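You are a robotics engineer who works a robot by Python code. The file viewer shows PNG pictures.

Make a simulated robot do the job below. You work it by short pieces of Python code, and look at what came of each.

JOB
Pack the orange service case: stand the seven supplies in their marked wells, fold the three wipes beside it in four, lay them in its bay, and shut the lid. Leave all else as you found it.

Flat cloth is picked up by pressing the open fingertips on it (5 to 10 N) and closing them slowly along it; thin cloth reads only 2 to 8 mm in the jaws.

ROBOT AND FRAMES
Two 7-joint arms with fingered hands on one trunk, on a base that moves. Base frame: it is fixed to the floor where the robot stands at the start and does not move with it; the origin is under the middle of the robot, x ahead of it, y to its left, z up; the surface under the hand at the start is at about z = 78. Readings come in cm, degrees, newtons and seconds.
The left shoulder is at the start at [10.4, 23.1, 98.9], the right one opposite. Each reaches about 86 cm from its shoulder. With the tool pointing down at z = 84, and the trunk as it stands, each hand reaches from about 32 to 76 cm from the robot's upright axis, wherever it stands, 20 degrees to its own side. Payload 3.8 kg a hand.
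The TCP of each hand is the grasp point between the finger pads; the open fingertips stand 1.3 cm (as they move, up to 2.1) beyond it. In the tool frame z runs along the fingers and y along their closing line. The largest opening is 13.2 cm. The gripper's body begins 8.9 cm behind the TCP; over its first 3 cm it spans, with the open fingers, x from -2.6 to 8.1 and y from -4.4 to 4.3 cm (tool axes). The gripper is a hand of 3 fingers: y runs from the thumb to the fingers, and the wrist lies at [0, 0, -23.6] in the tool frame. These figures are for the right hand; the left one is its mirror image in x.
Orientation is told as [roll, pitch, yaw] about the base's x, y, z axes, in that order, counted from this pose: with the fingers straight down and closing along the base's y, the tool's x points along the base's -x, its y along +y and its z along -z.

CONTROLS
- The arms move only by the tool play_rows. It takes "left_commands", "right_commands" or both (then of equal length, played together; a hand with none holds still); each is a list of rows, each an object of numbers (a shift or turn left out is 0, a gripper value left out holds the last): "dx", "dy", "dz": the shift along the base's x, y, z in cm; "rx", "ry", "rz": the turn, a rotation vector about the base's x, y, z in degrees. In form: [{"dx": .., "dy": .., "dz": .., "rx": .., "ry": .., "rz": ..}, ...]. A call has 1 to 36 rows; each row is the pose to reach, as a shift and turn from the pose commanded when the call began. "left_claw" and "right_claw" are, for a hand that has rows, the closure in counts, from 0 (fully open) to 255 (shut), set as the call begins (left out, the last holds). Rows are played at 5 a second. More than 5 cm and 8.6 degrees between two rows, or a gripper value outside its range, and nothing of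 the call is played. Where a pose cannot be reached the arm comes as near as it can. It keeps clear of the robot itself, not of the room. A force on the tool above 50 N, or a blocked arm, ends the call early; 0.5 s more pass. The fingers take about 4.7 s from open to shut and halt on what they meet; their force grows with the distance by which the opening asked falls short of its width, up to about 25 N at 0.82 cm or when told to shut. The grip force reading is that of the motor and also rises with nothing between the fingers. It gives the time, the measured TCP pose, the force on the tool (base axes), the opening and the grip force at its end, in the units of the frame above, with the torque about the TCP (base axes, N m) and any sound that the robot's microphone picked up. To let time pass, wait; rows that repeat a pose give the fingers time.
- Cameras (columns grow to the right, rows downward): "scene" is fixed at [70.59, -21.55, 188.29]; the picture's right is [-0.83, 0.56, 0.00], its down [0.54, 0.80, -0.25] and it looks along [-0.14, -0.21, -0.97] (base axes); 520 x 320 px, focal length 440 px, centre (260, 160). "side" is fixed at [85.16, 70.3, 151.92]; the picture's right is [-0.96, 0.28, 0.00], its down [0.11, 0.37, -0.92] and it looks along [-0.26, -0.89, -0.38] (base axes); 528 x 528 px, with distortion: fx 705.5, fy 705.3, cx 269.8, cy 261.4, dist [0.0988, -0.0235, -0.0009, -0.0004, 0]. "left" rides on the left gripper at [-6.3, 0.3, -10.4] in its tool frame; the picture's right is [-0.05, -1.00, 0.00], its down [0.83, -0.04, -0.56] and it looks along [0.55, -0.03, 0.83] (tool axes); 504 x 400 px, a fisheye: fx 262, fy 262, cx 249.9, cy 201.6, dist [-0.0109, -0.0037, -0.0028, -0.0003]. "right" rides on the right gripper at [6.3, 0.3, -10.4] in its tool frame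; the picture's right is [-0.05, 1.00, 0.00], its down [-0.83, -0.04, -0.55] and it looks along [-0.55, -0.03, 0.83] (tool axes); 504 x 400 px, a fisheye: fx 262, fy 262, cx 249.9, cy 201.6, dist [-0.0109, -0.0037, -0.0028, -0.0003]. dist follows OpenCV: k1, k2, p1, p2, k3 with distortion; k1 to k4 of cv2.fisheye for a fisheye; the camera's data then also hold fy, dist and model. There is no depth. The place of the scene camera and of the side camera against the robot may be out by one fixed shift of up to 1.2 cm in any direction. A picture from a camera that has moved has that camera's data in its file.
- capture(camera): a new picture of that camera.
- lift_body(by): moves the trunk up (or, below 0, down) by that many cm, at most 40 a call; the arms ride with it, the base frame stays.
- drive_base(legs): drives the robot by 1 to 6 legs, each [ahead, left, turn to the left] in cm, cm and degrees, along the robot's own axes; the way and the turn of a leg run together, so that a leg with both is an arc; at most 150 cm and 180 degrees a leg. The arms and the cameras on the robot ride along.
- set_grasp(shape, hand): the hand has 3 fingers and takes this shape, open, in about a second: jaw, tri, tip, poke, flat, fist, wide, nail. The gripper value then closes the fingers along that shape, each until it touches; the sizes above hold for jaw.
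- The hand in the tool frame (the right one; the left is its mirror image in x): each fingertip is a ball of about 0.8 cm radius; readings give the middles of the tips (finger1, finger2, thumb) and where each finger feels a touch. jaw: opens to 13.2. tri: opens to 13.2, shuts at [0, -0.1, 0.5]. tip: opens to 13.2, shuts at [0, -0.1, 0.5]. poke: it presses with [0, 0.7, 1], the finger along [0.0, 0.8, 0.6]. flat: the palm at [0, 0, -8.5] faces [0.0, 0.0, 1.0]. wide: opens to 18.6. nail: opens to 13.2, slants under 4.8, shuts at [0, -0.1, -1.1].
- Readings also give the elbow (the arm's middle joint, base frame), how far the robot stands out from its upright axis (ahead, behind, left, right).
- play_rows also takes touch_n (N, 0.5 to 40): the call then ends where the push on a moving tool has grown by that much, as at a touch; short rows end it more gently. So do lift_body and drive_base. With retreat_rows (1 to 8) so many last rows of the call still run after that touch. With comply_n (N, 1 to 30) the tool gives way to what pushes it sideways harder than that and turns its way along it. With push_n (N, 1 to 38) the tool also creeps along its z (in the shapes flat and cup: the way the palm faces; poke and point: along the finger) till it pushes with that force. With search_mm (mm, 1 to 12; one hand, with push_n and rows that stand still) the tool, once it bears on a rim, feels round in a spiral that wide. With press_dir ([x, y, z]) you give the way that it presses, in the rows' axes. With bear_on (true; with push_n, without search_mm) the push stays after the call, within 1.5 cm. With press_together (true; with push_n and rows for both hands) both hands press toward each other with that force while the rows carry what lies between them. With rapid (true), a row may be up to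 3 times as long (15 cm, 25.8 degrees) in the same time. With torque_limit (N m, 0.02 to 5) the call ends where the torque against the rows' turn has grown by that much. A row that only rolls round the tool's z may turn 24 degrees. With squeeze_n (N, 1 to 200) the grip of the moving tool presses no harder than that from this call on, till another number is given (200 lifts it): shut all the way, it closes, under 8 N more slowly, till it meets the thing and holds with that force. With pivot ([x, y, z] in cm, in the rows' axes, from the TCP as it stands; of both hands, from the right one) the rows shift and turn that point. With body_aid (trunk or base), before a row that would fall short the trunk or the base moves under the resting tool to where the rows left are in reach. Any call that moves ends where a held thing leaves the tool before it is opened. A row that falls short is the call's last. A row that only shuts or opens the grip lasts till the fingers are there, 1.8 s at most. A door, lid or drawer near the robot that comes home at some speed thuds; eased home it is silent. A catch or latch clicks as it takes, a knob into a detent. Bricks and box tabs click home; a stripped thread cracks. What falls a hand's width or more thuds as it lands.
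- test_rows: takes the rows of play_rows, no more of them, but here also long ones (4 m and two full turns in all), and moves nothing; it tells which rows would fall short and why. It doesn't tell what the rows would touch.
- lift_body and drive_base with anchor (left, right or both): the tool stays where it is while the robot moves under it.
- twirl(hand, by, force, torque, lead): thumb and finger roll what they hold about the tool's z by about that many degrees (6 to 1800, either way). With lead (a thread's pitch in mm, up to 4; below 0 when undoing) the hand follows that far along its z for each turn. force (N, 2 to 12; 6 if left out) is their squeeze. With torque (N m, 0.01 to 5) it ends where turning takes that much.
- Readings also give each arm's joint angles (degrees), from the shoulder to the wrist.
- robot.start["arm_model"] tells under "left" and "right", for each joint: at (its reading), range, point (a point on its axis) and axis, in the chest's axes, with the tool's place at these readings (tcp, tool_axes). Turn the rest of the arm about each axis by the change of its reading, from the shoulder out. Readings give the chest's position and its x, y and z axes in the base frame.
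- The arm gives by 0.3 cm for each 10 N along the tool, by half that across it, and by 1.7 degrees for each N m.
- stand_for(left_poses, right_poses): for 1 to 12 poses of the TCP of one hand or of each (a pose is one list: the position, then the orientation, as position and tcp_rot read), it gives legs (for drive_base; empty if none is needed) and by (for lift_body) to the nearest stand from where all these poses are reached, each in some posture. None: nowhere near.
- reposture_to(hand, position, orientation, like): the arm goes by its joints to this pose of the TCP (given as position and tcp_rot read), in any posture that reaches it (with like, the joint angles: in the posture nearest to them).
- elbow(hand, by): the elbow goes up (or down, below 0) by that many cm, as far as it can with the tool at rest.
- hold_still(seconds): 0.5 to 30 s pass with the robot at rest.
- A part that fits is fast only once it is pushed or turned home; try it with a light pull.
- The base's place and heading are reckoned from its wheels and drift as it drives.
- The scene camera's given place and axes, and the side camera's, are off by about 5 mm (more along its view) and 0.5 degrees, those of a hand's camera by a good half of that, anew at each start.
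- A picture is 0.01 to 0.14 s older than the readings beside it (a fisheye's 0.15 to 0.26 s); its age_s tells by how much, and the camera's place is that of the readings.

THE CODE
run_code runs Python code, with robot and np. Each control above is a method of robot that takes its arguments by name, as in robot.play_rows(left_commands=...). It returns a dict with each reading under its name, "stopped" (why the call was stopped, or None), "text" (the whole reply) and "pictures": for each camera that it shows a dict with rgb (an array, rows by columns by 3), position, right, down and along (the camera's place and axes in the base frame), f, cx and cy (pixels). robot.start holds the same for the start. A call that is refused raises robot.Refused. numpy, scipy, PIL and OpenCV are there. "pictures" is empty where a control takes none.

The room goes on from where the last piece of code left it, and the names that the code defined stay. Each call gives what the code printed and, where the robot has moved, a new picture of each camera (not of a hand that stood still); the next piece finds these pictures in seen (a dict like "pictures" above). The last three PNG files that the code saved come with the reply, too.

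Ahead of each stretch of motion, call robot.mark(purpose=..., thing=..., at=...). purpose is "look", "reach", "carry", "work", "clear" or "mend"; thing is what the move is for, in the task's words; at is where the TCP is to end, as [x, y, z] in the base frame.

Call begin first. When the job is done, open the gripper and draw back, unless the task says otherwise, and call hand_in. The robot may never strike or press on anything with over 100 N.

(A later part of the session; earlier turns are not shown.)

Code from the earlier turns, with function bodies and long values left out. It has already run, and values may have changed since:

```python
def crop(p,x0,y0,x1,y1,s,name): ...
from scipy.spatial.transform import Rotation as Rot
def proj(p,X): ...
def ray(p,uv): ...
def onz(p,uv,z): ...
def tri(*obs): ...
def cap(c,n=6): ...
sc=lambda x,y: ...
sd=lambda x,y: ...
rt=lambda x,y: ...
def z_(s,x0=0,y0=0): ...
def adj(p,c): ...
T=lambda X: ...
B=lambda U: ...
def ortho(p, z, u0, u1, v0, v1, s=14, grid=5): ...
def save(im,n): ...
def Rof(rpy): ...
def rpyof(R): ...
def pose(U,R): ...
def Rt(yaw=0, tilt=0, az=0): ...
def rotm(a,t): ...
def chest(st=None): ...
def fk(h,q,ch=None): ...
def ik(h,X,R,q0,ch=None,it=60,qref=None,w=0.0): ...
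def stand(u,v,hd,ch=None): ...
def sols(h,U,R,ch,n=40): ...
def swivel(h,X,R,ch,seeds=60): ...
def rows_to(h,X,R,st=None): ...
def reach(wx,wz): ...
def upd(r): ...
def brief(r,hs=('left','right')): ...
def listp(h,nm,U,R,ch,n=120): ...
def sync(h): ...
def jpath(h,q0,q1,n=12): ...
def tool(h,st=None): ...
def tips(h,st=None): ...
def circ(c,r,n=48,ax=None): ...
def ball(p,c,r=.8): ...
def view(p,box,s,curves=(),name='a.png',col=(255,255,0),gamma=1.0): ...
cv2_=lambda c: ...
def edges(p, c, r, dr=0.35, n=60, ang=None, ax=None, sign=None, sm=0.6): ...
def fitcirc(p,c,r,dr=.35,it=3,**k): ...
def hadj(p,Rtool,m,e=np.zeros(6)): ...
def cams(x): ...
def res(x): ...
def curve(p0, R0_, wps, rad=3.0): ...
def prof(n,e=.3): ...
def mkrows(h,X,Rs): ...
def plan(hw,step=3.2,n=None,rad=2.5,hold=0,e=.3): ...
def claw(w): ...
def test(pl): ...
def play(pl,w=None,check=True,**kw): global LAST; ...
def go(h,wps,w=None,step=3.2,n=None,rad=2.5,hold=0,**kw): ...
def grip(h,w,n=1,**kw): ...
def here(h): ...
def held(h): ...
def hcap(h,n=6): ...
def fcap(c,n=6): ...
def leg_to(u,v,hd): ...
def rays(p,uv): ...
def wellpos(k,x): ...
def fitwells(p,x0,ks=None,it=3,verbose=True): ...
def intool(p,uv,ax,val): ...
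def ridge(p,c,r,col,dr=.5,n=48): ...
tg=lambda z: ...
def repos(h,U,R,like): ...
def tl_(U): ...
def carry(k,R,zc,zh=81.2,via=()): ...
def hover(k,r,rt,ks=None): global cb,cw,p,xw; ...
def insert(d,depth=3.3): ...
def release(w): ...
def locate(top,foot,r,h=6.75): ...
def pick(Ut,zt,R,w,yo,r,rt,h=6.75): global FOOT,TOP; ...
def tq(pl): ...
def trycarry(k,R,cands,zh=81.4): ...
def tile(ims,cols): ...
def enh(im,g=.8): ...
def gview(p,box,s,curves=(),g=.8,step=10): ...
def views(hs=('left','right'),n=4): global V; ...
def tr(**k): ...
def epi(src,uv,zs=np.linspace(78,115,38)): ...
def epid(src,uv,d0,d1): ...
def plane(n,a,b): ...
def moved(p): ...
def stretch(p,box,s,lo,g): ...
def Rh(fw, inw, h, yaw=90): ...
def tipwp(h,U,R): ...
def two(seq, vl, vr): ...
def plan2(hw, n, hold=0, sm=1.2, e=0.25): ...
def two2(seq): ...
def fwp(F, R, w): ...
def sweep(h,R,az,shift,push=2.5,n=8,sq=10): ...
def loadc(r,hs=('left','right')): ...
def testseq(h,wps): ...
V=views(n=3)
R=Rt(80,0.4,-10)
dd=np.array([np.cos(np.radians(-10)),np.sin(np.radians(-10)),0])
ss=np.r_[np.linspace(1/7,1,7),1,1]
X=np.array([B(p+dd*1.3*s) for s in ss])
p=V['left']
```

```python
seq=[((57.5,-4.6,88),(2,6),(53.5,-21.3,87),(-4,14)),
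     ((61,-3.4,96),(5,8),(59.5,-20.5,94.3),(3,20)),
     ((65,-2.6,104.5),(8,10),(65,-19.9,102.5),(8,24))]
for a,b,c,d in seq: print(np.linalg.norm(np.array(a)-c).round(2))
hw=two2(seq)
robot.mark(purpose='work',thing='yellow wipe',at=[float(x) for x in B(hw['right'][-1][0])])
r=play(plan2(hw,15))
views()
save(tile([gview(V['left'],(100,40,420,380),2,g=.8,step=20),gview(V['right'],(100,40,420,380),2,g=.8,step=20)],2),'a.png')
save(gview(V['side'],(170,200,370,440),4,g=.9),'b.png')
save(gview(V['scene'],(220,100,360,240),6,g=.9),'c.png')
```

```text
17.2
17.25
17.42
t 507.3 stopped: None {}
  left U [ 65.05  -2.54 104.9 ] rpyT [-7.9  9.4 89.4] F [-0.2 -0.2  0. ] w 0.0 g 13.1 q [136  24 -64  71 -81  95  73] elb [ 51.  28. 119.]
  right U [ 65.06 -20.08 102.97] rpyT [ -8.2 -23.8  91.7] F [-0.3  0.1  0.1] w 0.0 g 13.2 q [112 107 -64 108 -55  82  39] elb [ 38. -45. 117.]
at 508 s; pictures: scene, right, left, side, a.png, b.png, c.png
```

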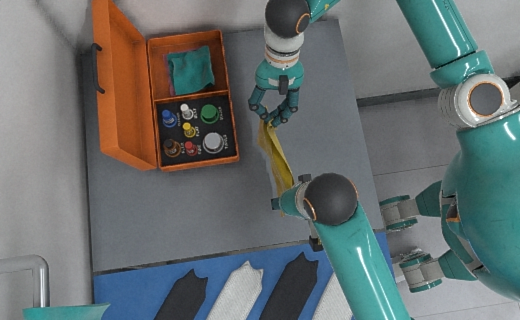

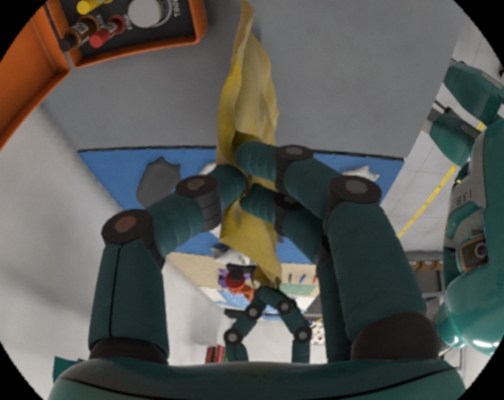

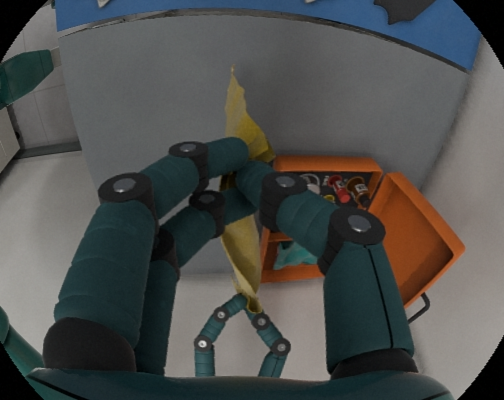

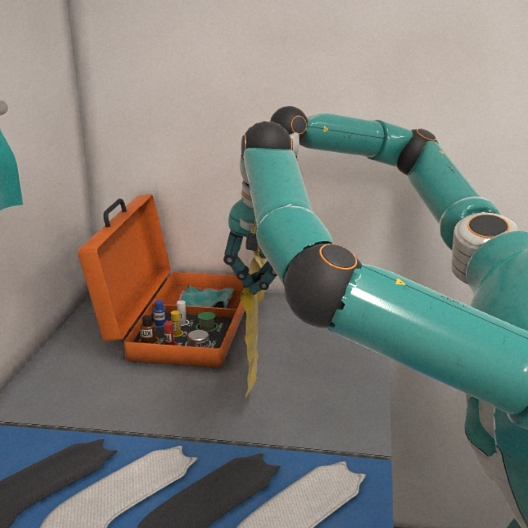

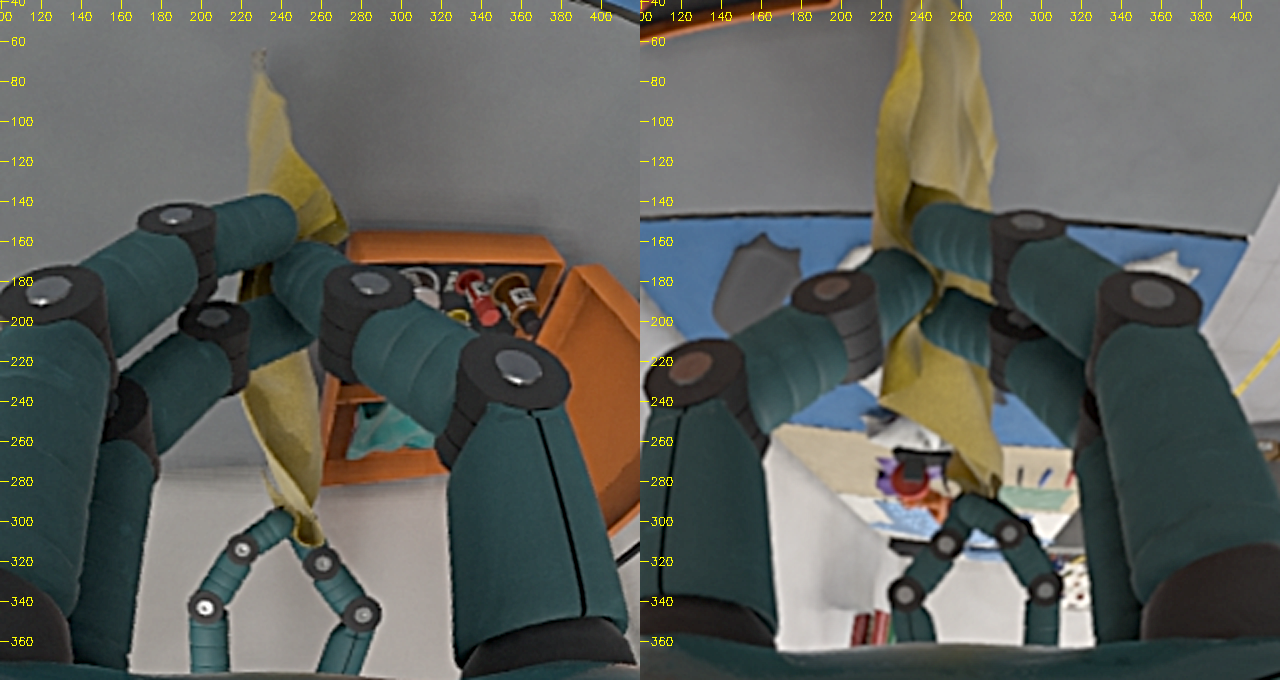

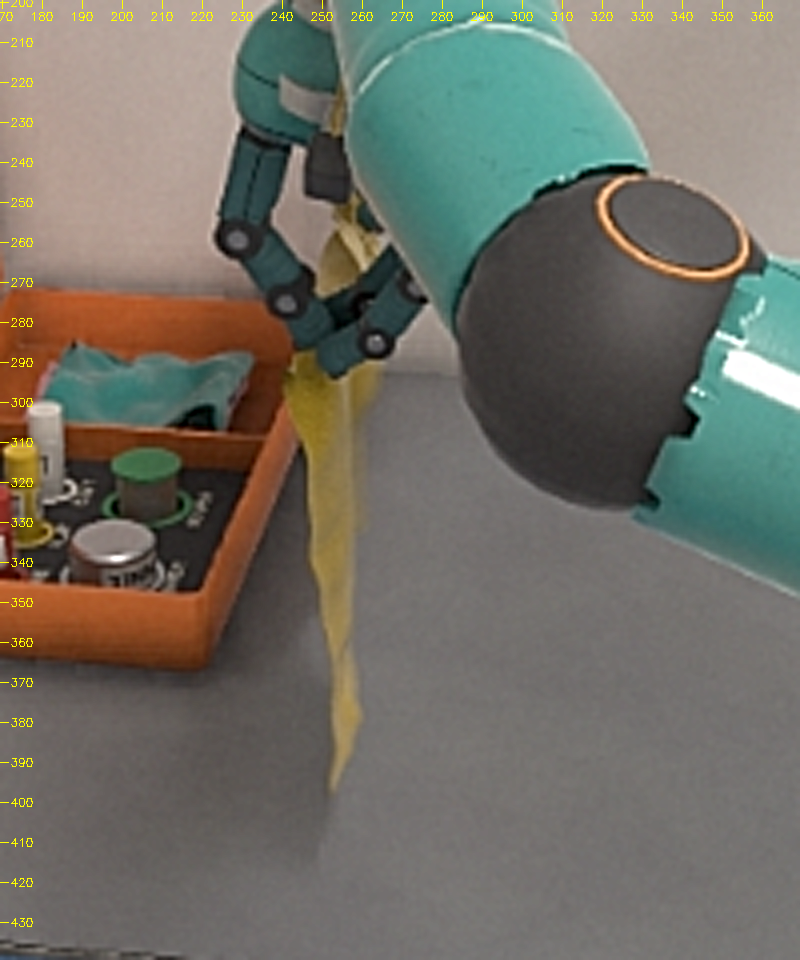

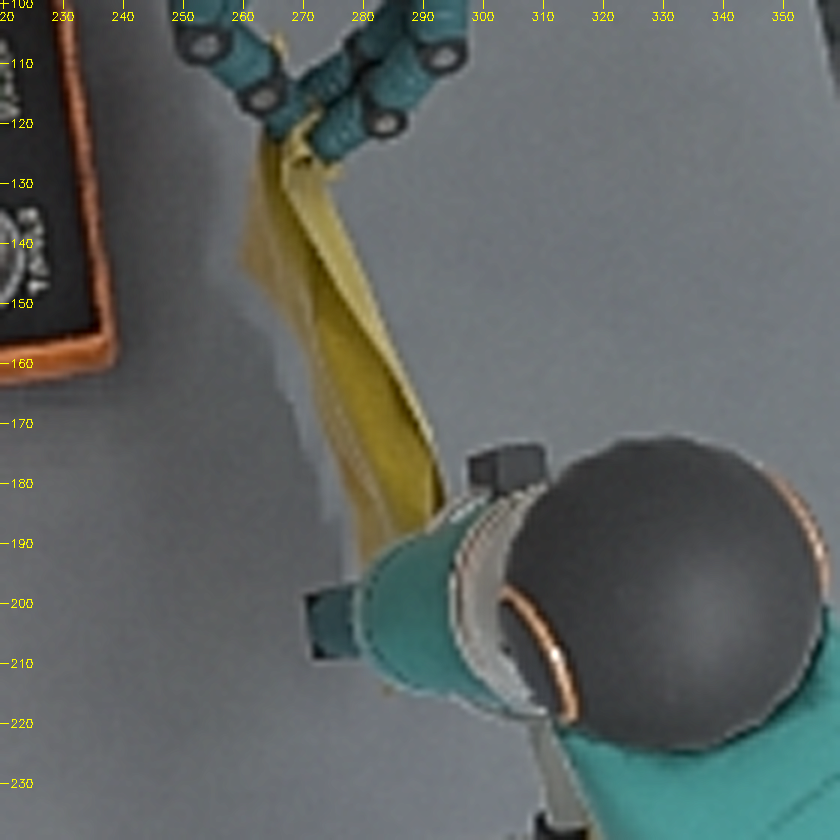

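```python
print(tr(side=(252.5,398),left=(233,65)))
print(tr(scene=(259.8,142),right=(244,0)))
for z in (80,81,82,83): print(z,T(onz(V['scene'],(259.8,142),z)).round(1),T(onz(V['side'],(252.5,398),z)).round(1),T(onz(V['left'],(233,65),z)).round(1),T(onz(V['right'],(244,0),z)).round(1))
save(gview(V['right'],(180,0,320,120),7,g=.8),'a.png')
```

```text
(array([65.53, -2.86, 81.81]), [0.61, 0.61])
(array([ 68.08, -22.42,  78.64]), [0.19, 0.19])
80 [ 68.  -21.9  80. ] [65.4 -5.6 80. ] [66.3 -3.2 80. ] [ 68.1 -22.8  80. ]
81 [ 68.  -21.7  81. ] [65.1 -4.1 81. ] [66.2 -3.  81. ] [ 67.9 -23.   81. ]
82 [ 68.  -21.4  82. ] [64.9 -2.6 82. ] [66.1 -2.7 82. ] [ 67.8 -23.3  82. ]
83 [ 68.1 -21.1  83. ] [64.6 -1.2 83. ] [66.  -2.5 83. ] [ 67.6 -23.5  83. ]
at 508 s; pictures: a.png
```

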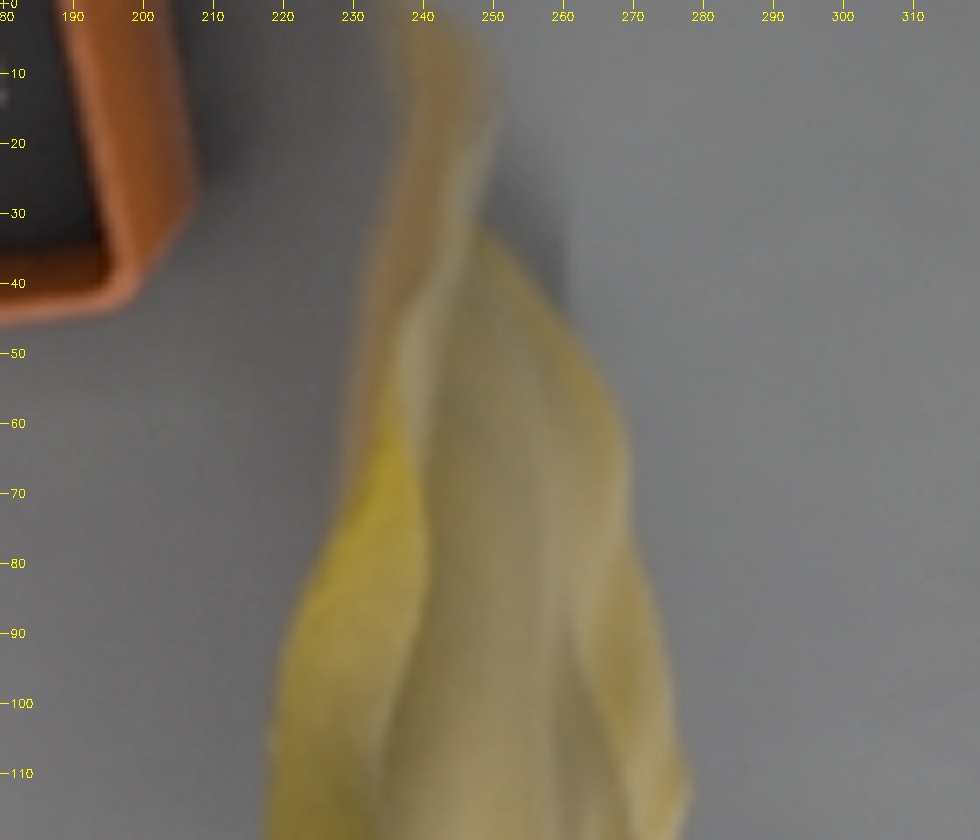

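```python
views(n=2)
save(tile([gview(V['left'],(170,20,320,200),4,g=.8),gview(V['right'],(170,0,320,180),4,g=.8)],2),'a.png')
save(gview(V['side'],(210,270,300,420),6,g=.9),'b.png')
save(gview(V['scene'],(220,100,360,240),6,g=.9),'c.png')
```

```text
at 510 s; pictures: a.png, b.png, c.png
```

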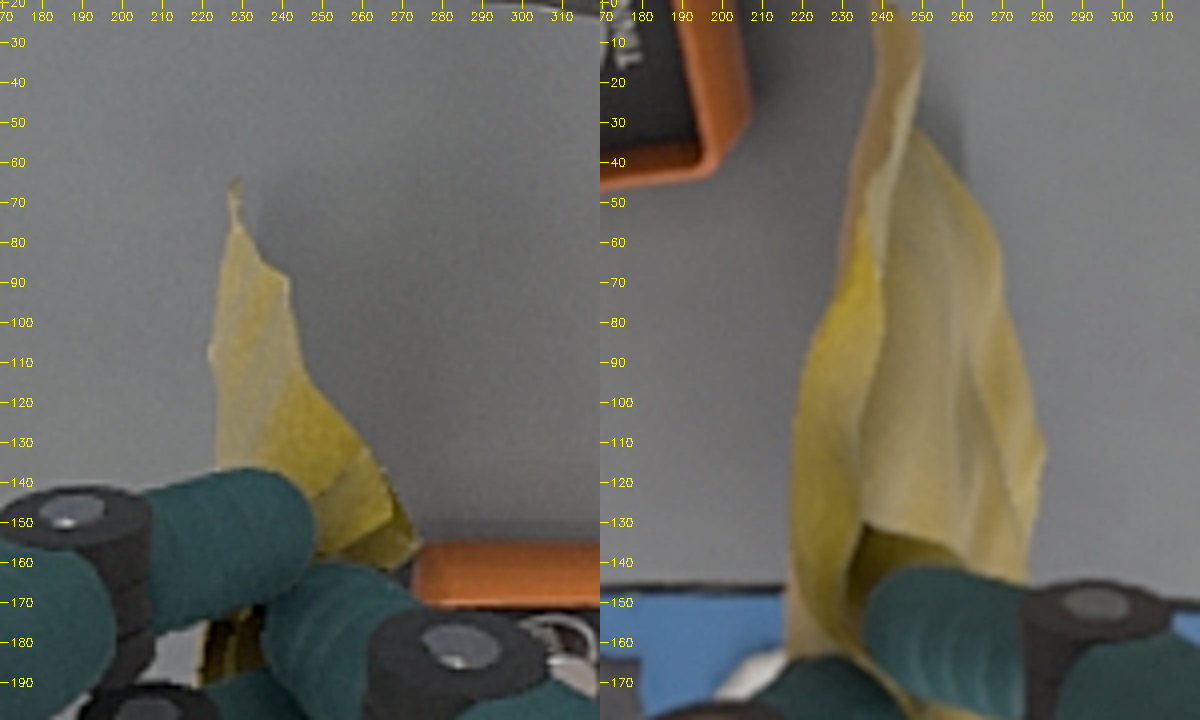

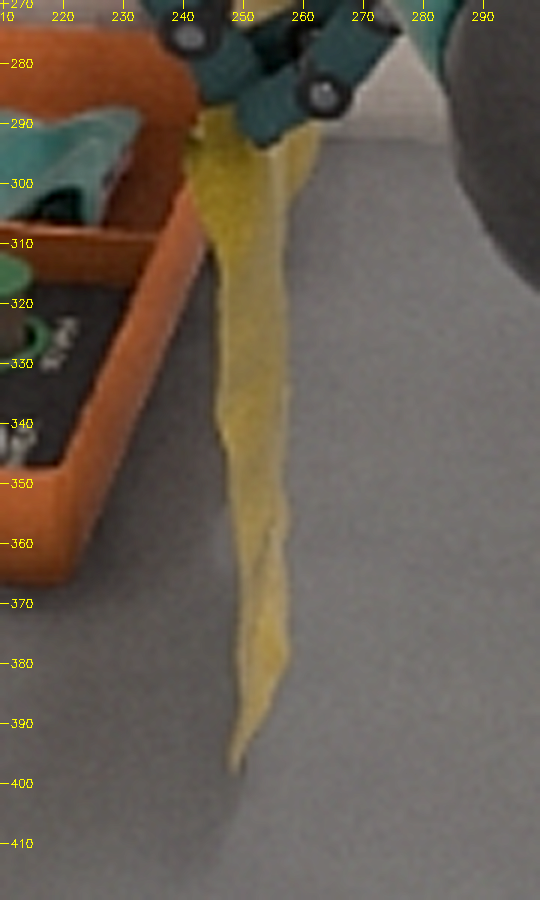

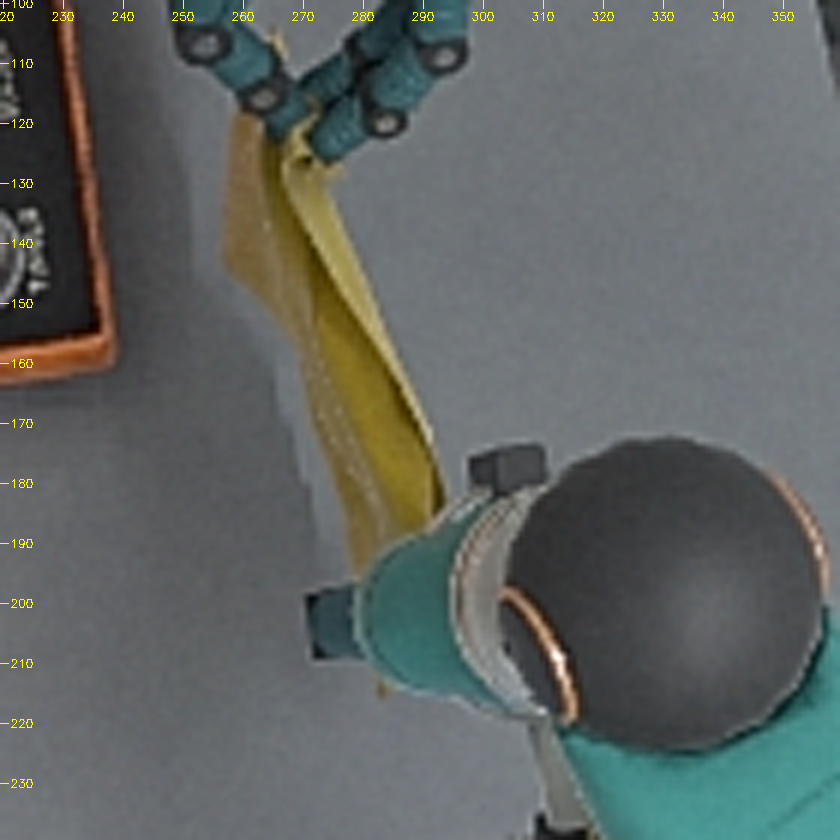

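```python
print(tr(side=(248.5,398.5),left=(229,64),scene=(283.3,215.5)))
print(tr(scene=(258.5,118),left=(274,157)))
print(tr(scene=(256.5,143),left=(274,157)))
print(tr(scene=(256.5,143),right=(238,5)))
for z in (80,81,82,83,84): print(z,T(onz(V['scene'],(258.5,118),z)).round(1),T(onz(V['scene'],(256.5,143),z)).round(1))
```

```text
(array([65.45, -2.43, 82.05]), [0.11, 0.25, 0.29])
(array([ 70.99, -25.14,  76.71]), [5.61, 5.61])
(array([ 71.06, -19.52,  81.  ]), [2.9, 2.9])
(array([ 68.85, -22.04,  79.29]), [0.04, 0.04])
80 [ 67.3 -28.4  80. ] [ 68.8 -21.8  80. ]
81 [ 67.4 -28.   81. ] [ 68.9 -21.5  81. ]
82 [ 67.4 -27.7  82. ] [ 68.9 -21.2  82. ]
83 [ 67.5 -27.3  83. ] [ 68.9 -20.9  83. ]
84 [ 67.5 -27.   84. ] [ 69.  -20.6  84. ]
at 510 s; pictures: none, as the robot has not moved
```

```python
seq=[((63.8,-2.6,101.4),(6,10),(63.0,-19.75,98.3),(6,24)),
     ((61.0,-2.6,99.3),(4,10),(60.4,-19.75,96.2),(3,24)),
     ((47.6,-2.6,89.8),(-12,10),(48.8,-19.75,87.0),(-14,24))]
for a,b,c,d in seq: print(np.linalg.norm(np.array(a)-c).round(2))
hw=two2(seq)
robot.mark(purpose='work',thing='yellow wipe',at=[float(x) for x in B(hw['right'][-1][0])])
r=play(plan2(hw,20))
views(n=2)
save(tile([gview(V['left'],(100,20,480,380),2,g=.8,step=20),gview(V['right'],(20,20,400,380),2,g=.8,step=20)],2),'a.png')
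save(enh(ortho(V['scene'],78.0,42,76,-32,6,25,2),.8),'b.png')
```

```text
17.45
17.44
17.42
t 513.8 stopped: None {}
  left U [47.78 -2.54 90.22] rpyT [11.6  9.4 91.1] F [ 0.3 -0.1  0.1] w 0.0 g 13.4 q [119  25 -67 103 -76  86  97] elb [ 53.  31. 109.]
  right U [ 48.98 -19.92  87.42] rpyT [ 13.6 -23.5  86.9] F [-0.7 -0.1  0.3] w 0.0 g 12.8 q [101 119 -83 133 -52  68  34] elb [ 31. -47. 117.]
at 514 s; pictures: scene, right, left, side, a.png, b.png
```

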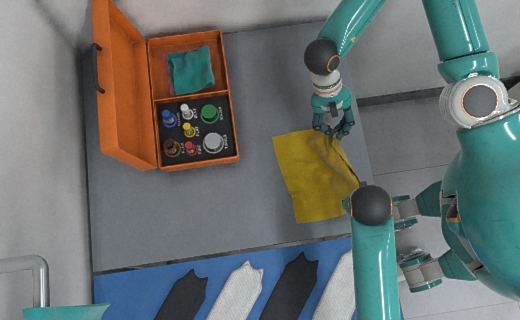

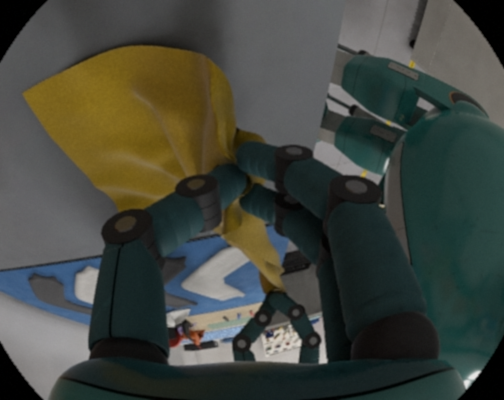

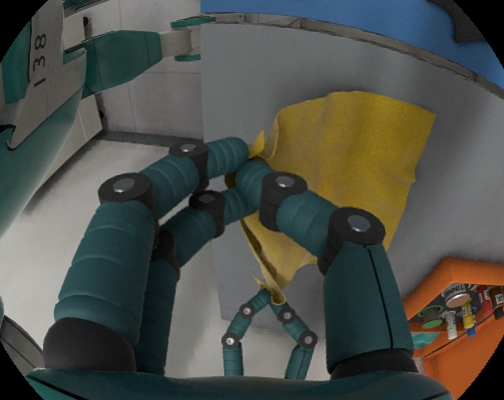

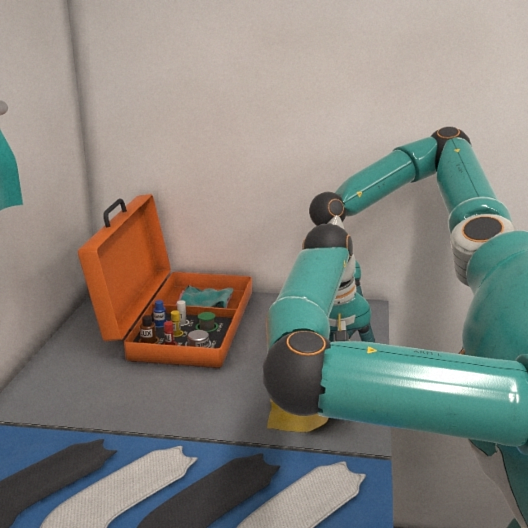

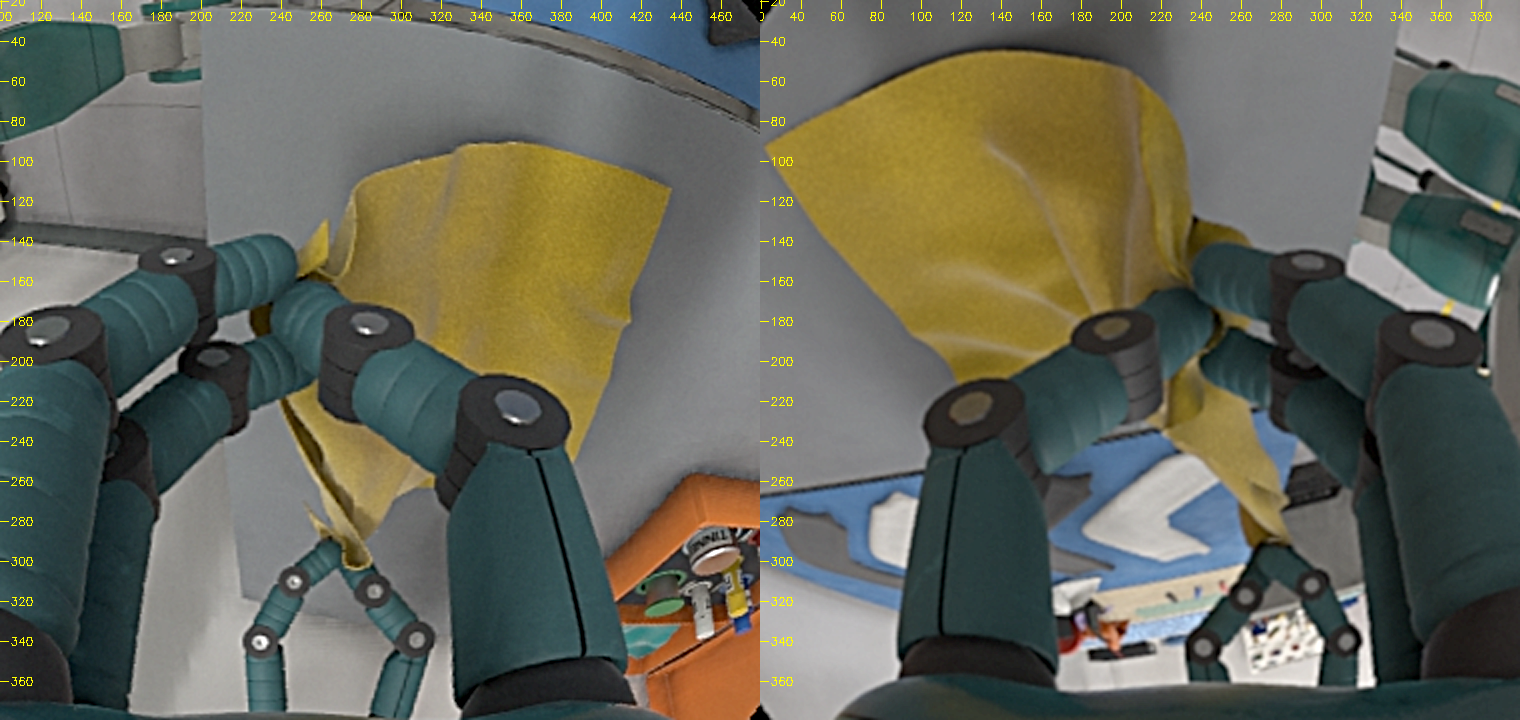

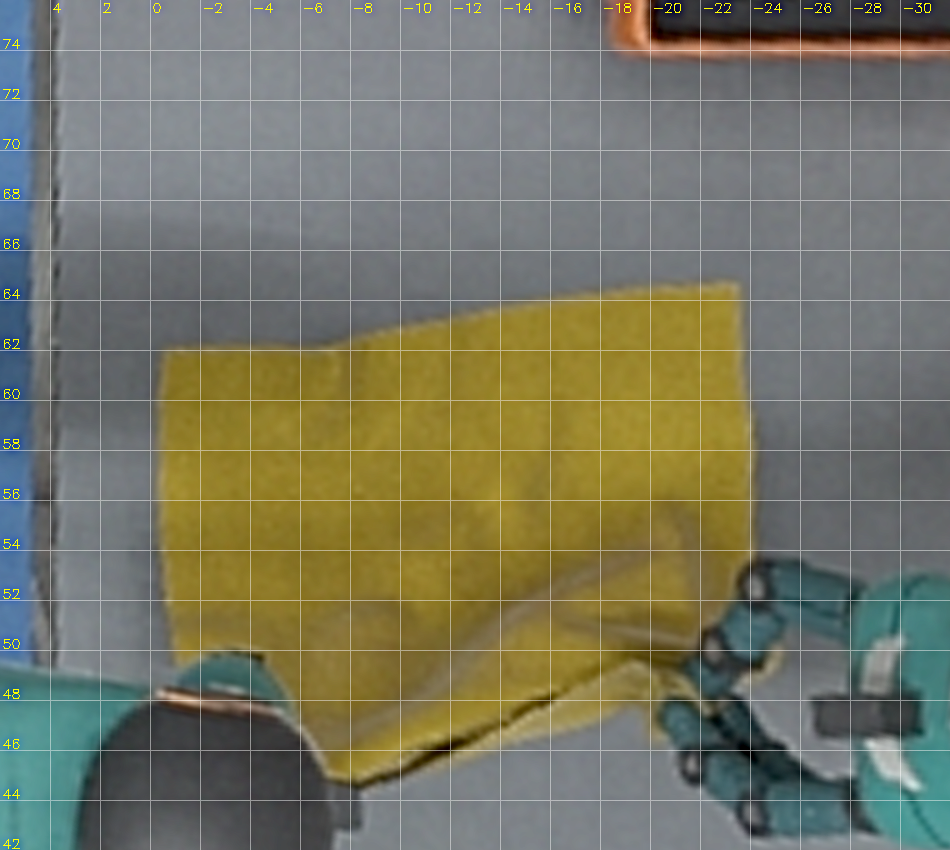

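```python
seq=[((50.8,-2.5,88.0),(-18,12),(52.8,-19.7,86.0),(-18,22)),
     ((56.0,-2.4,85.6),(-27,18),(57.3,-19.7,84.2),(-27,18)),
     ((58.7,-2.3,81.7),(-35,22),(59.7,-19.65,81.3),(-35,15))]
for a,b,c,d in seq: print(np.linalg.norm(np.array(a)-c).round(2))
hw=two2(seq)
robot.mark(purpose='work',thing='yellow wipe',at=[float(x) for x in B(hw['right'][-1][0])])
r=play(plan2(hw,16))
views(n=2)
save(tile([gview(V['left'],(60,20,440,380),2,g=.8,step=20),gview(V['right'],(60,0,440,360),2,g=.8,step=20)],2),'a.png')
save(enh(ortho(V['scene'],78.0,42,76,-32,6,25,2),.8),'b.png')
save(tile([enh(ortho(V['left'],78.2,46,68,-14,4,35,1),.8),enh(ortho(V['right'],78.2,46,68,-28,-10,35,1),.8)],2),'c.png')
```

```text
17.43
17.41
17.38
t 517.5 stopped: None {}
  left U [59.   -2.19 82.02] rpyT [34.6 18.1 95.5] F [ 0.1 -0.3  0.2] w 0.0 g 12.5 q [107  16 -66  57 -66  94  56] elb [ 52.  28. 101.]
  right U [ 60.08 -19.73  81.65] rpyT [ 34.6 -12.4  86.2] F [-0.5 -0.1 -0.2] w 0.0 g 13.2 q [101  83 -87  91 -52  92  33] elb [ 49. -40. 110.]
at 517 s; pictures: scene, right, left, side, a.png, b.png, c.png
```

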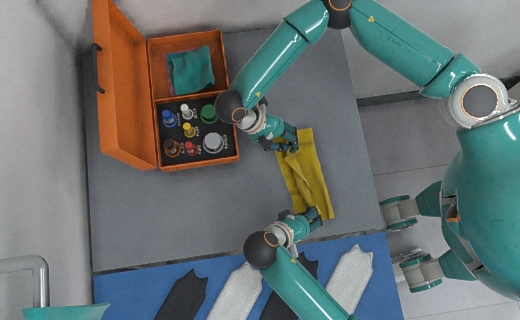

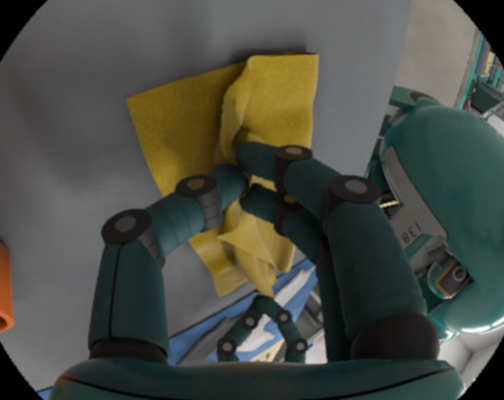

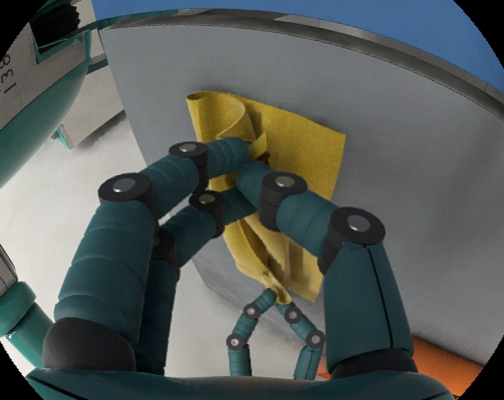

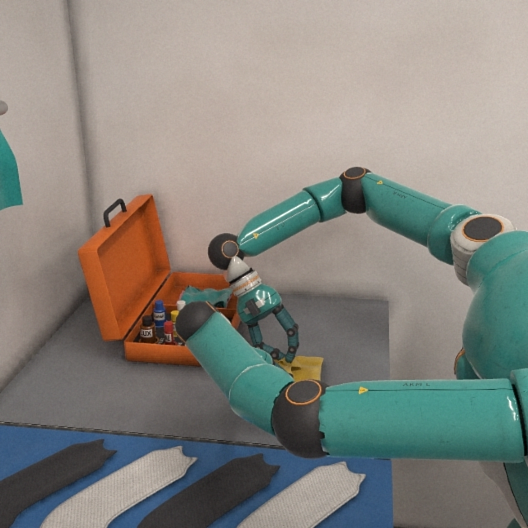

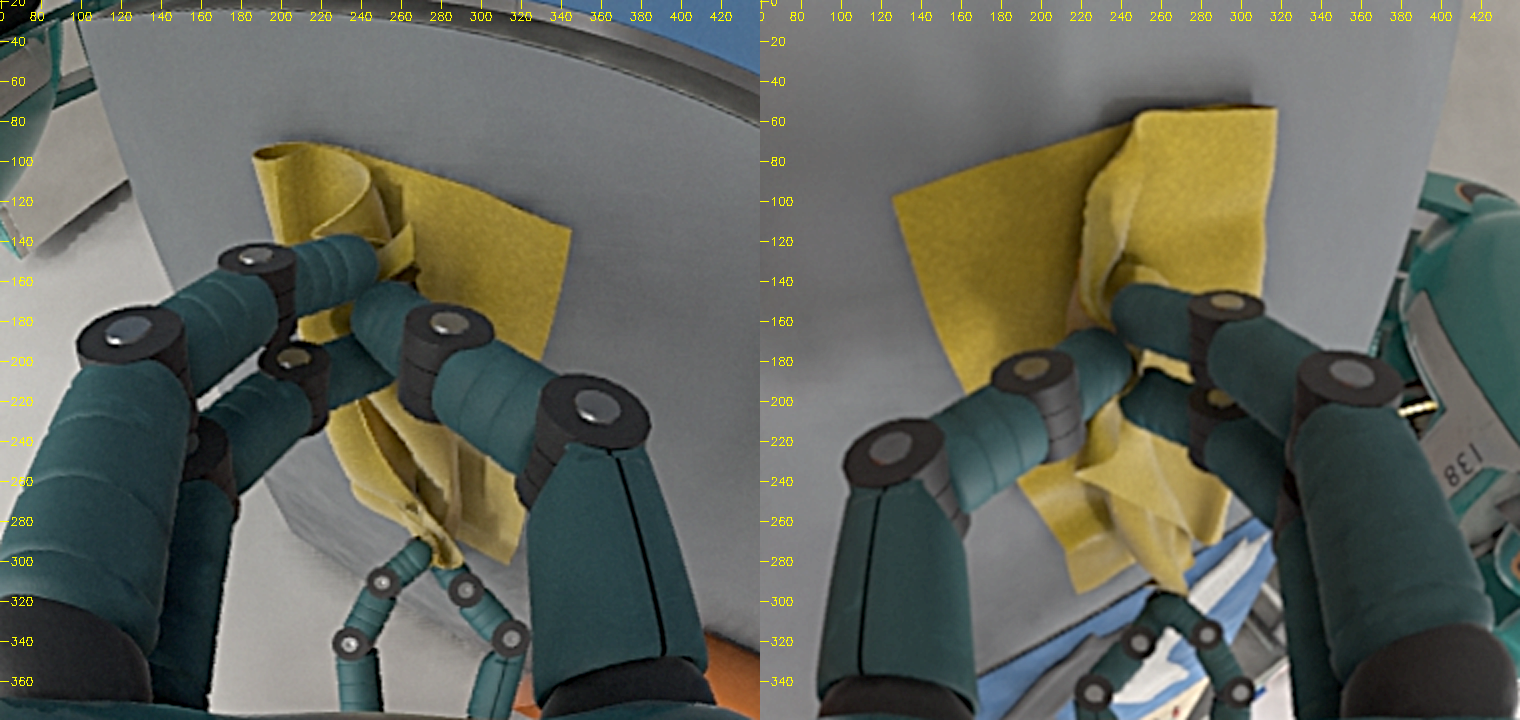

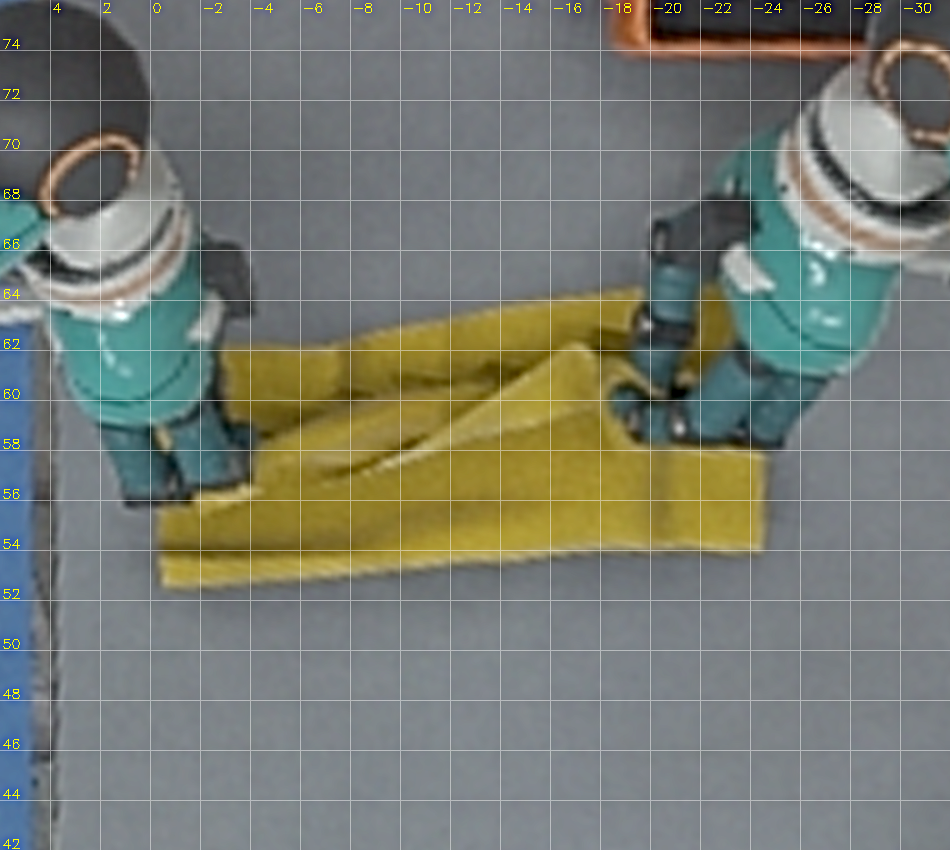

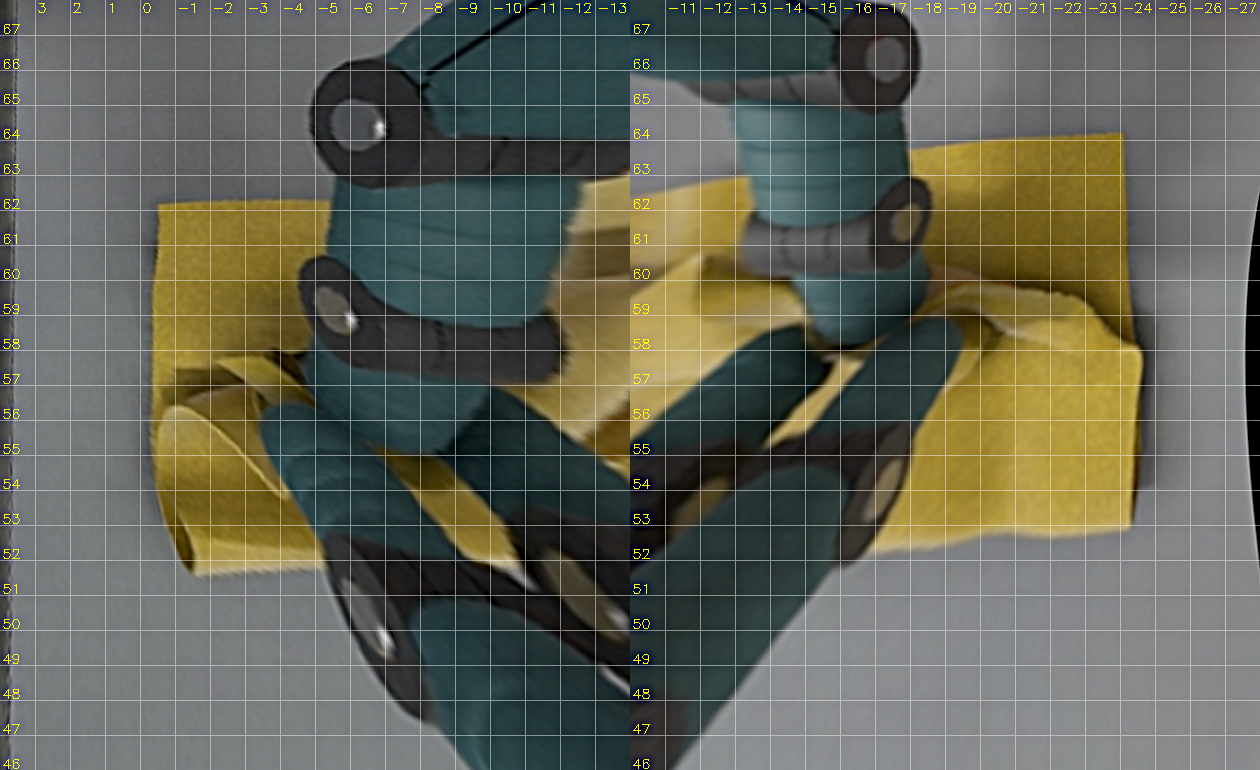

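```python
seq=[((55.6,-2.4,85.0),(-27,18),(57.3,-19.7,84.2),(-27,18)),
     ((50.0,-2.5,86.4),(-18,12),(52.8,-19.65,85.9),(-18,22)),
     ((47.6,-2.6,84.8),(-15,10),(50.6,-19.65,84.8),(-15,24))]
for a,b,c,d in seq: print(np.linalg.norm(np.array(a)-c).round(2))
hw=two2(seq)
robot.mark(purpose='mend',thing='yellow wipe',at=[float(x) for x in B(hw['right'][-1][0])])
r=play(plan2(hw,12))
views(n=2)
a1=tile([enh(ortho(V['left'],78.2,44,66,-14,4,30,1),.8),enh(ortho(V['right'],78.2,44,66,-28,-10,30,1),.8)],2)
save(tile([gview(V['left'],(100,20,480,380),2,g=.8,step=20),gview(V['right'],(20,0,400,360),2,g=.8,step=20)],2),'a.png')
save(enh(ortho(V['scene'],78.0,42,76,-32,6,25,2),.8),'b.png')
save(a1,'c.png')
```

```text
17.4
17.38
17.31
t 520.4 stopped: None {}
  left U [47.83 -2.48 85.18] rpyT [14.9  9.6 91.5] F [ 0.2 -0.5  0.3] w 0.0 g 12.8 q [113  24 -71 102 -78  83  94] elb [ 53.  31. 106.]
  right U [ 50.85 -19.79  85.24] rpyT [ 14.7 -23.5  86.9] F [-0.6  0.3  0.2] w 0.0 g 13.0 q [ 98 114 -83 129 -54  66  33] elb [ 34. -47. 116.]
at 520 s; pictures: scene, right, left, side, a.png, b.png, c.png
```

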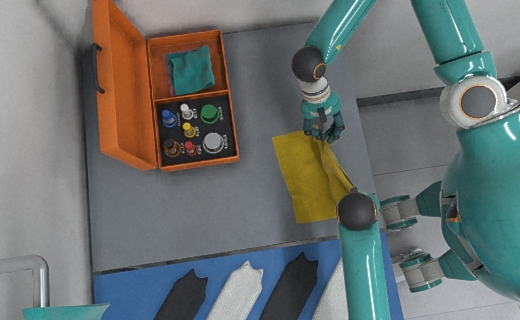

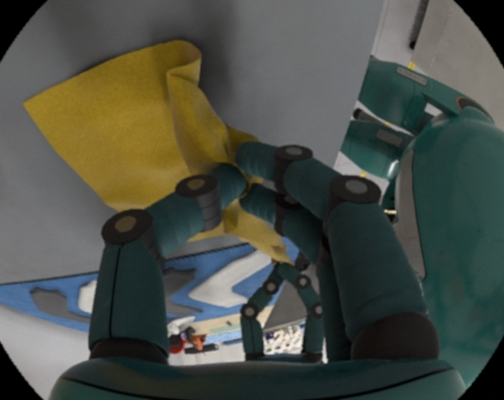

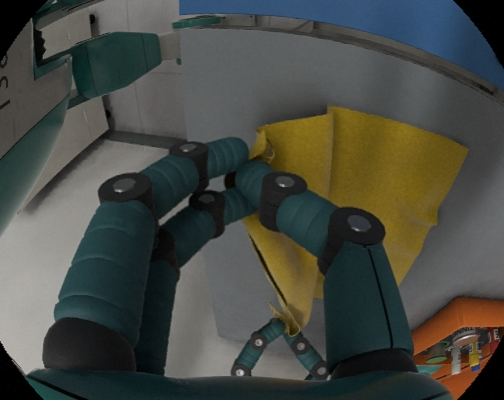

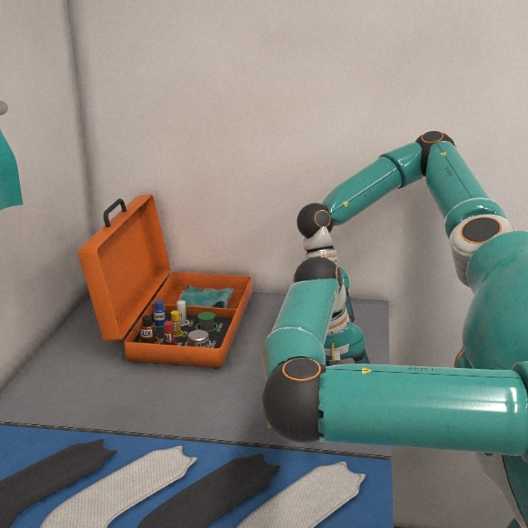

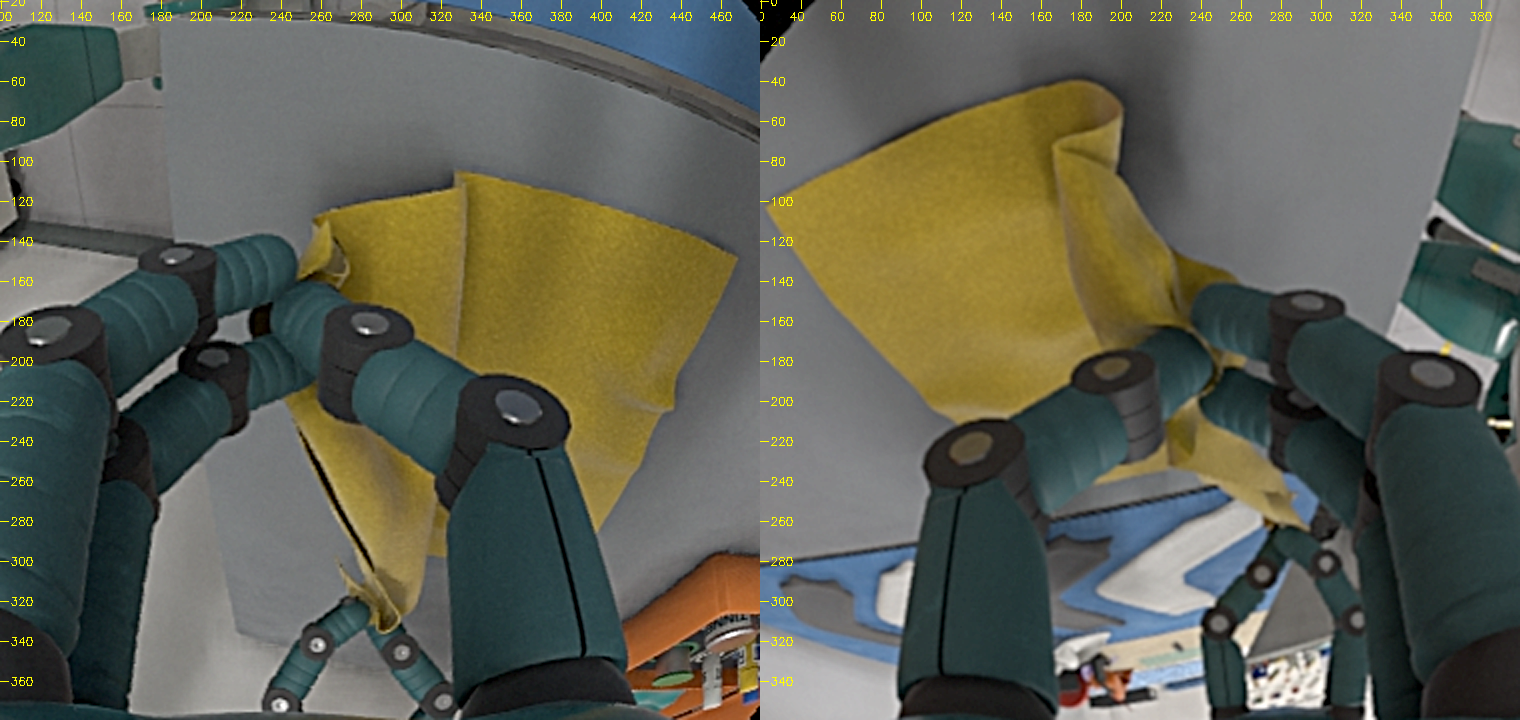

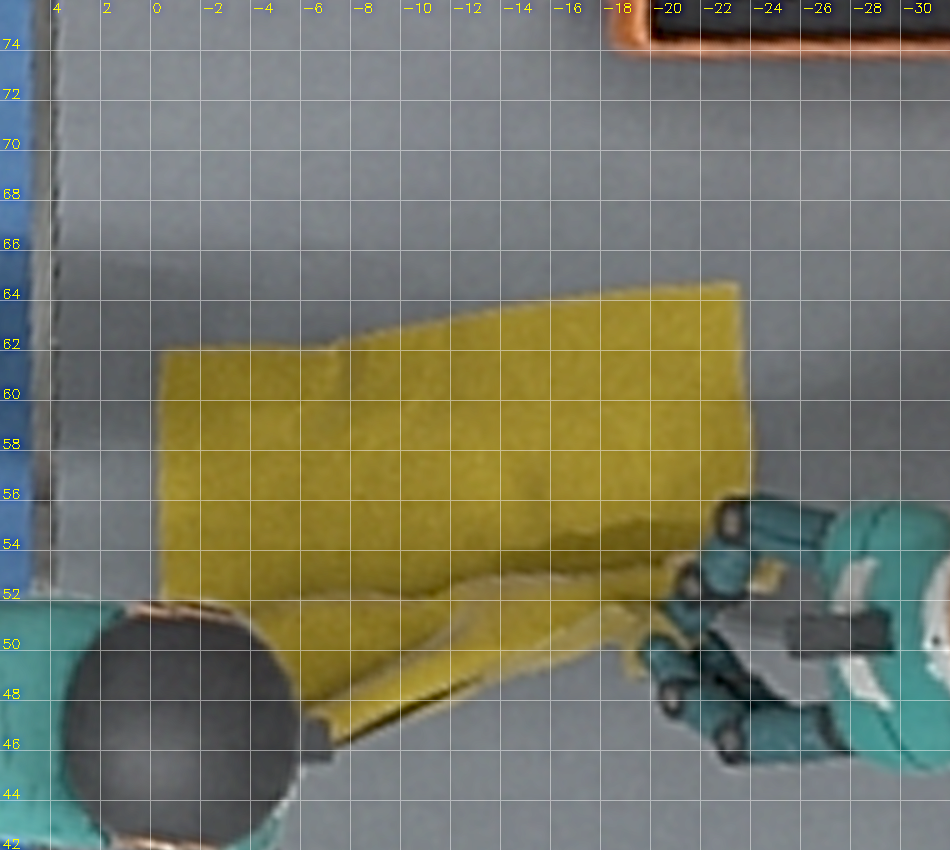

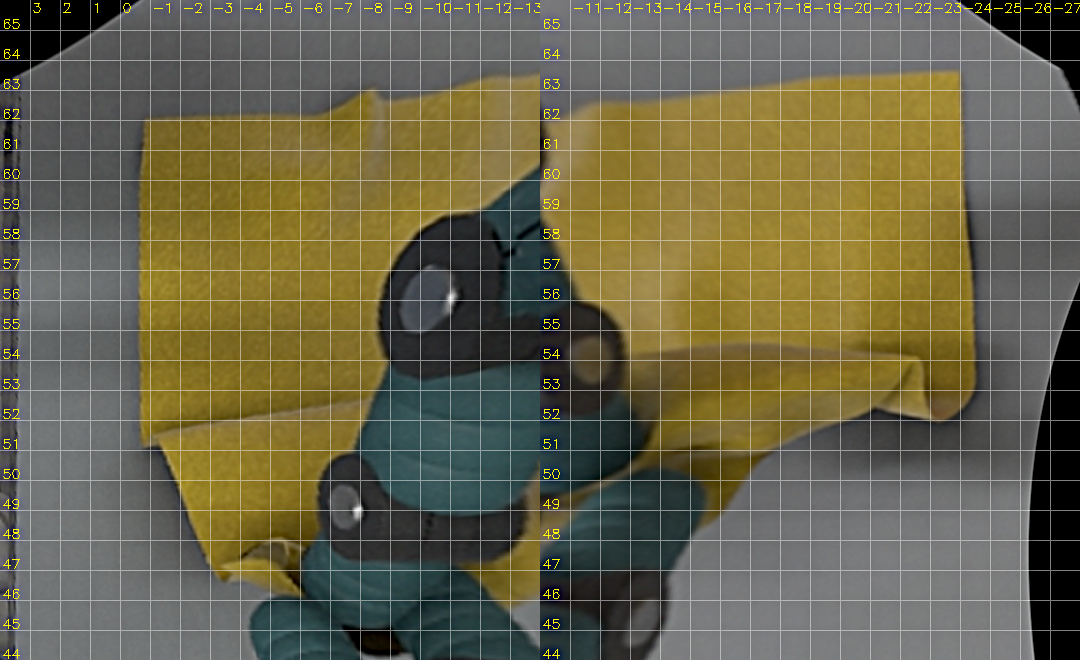

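```python
seq=[((52.2,-2.5,86.2),(-20,13),(54.0,-19.7,85.2),(-20,21)),
     ((57.0,-2.4,84.4),(-28,19),(57.6,-19.7,83.5),(-28,18)),
     ((59.9,-2.3,81.0),(-35,24),(59.9,-19.7,80.9),(-35,15))]
for a,b,c,d in seq: print(np.linalg.norm(np.array(a)-c).round(2))
hw=two2(seq)
robot.mark(purpose='work',thing='yellow wipe',at=[float(x) for x in B(hw['right'][-1][0])])
r=play(plan2(hw,14))
views(n=2)
save(tile([gview(V['left'],(100,60,400,340),3,g=.8,step=20),gview(V['right'],(100,30,400,310),3,g=.8,step=20)],2),'a.png')
save(enh(ortho(V['scene'],78.0,42,76,-32,6,25,2),.8),'b.png')
save(tile([enh(ortho(V['left'],78.2,46,68,-14,4,35,1),.8),enh(ortho(V['right'],78.2,46,68,-28,-10,35,1),.8)],2),'c.png')
```

```text
17.32
17.33
17.4
t 524.0 stopped: None {}
  left U [60.3  -2.11 81.27] rpyT [34.8 19.9 96.5] F [-0.2  0.   0.2] w 0.0 g 12.6 q [106  15 -66  53 -66  93  53] elb [ 52.  28. 100.]
  right U [ 60.28 -19.82  81.23] rpyT [ 34.9 -12.6  85.8] F [-0.5 -0.1  0.3] w 0.0 g 13.2 q [101  83 -87  90 -52  92  32] elb [ 49. -40. 110.]
at 524 s; pictures: scene, right, left, side, a.png, b.png, c.png
```

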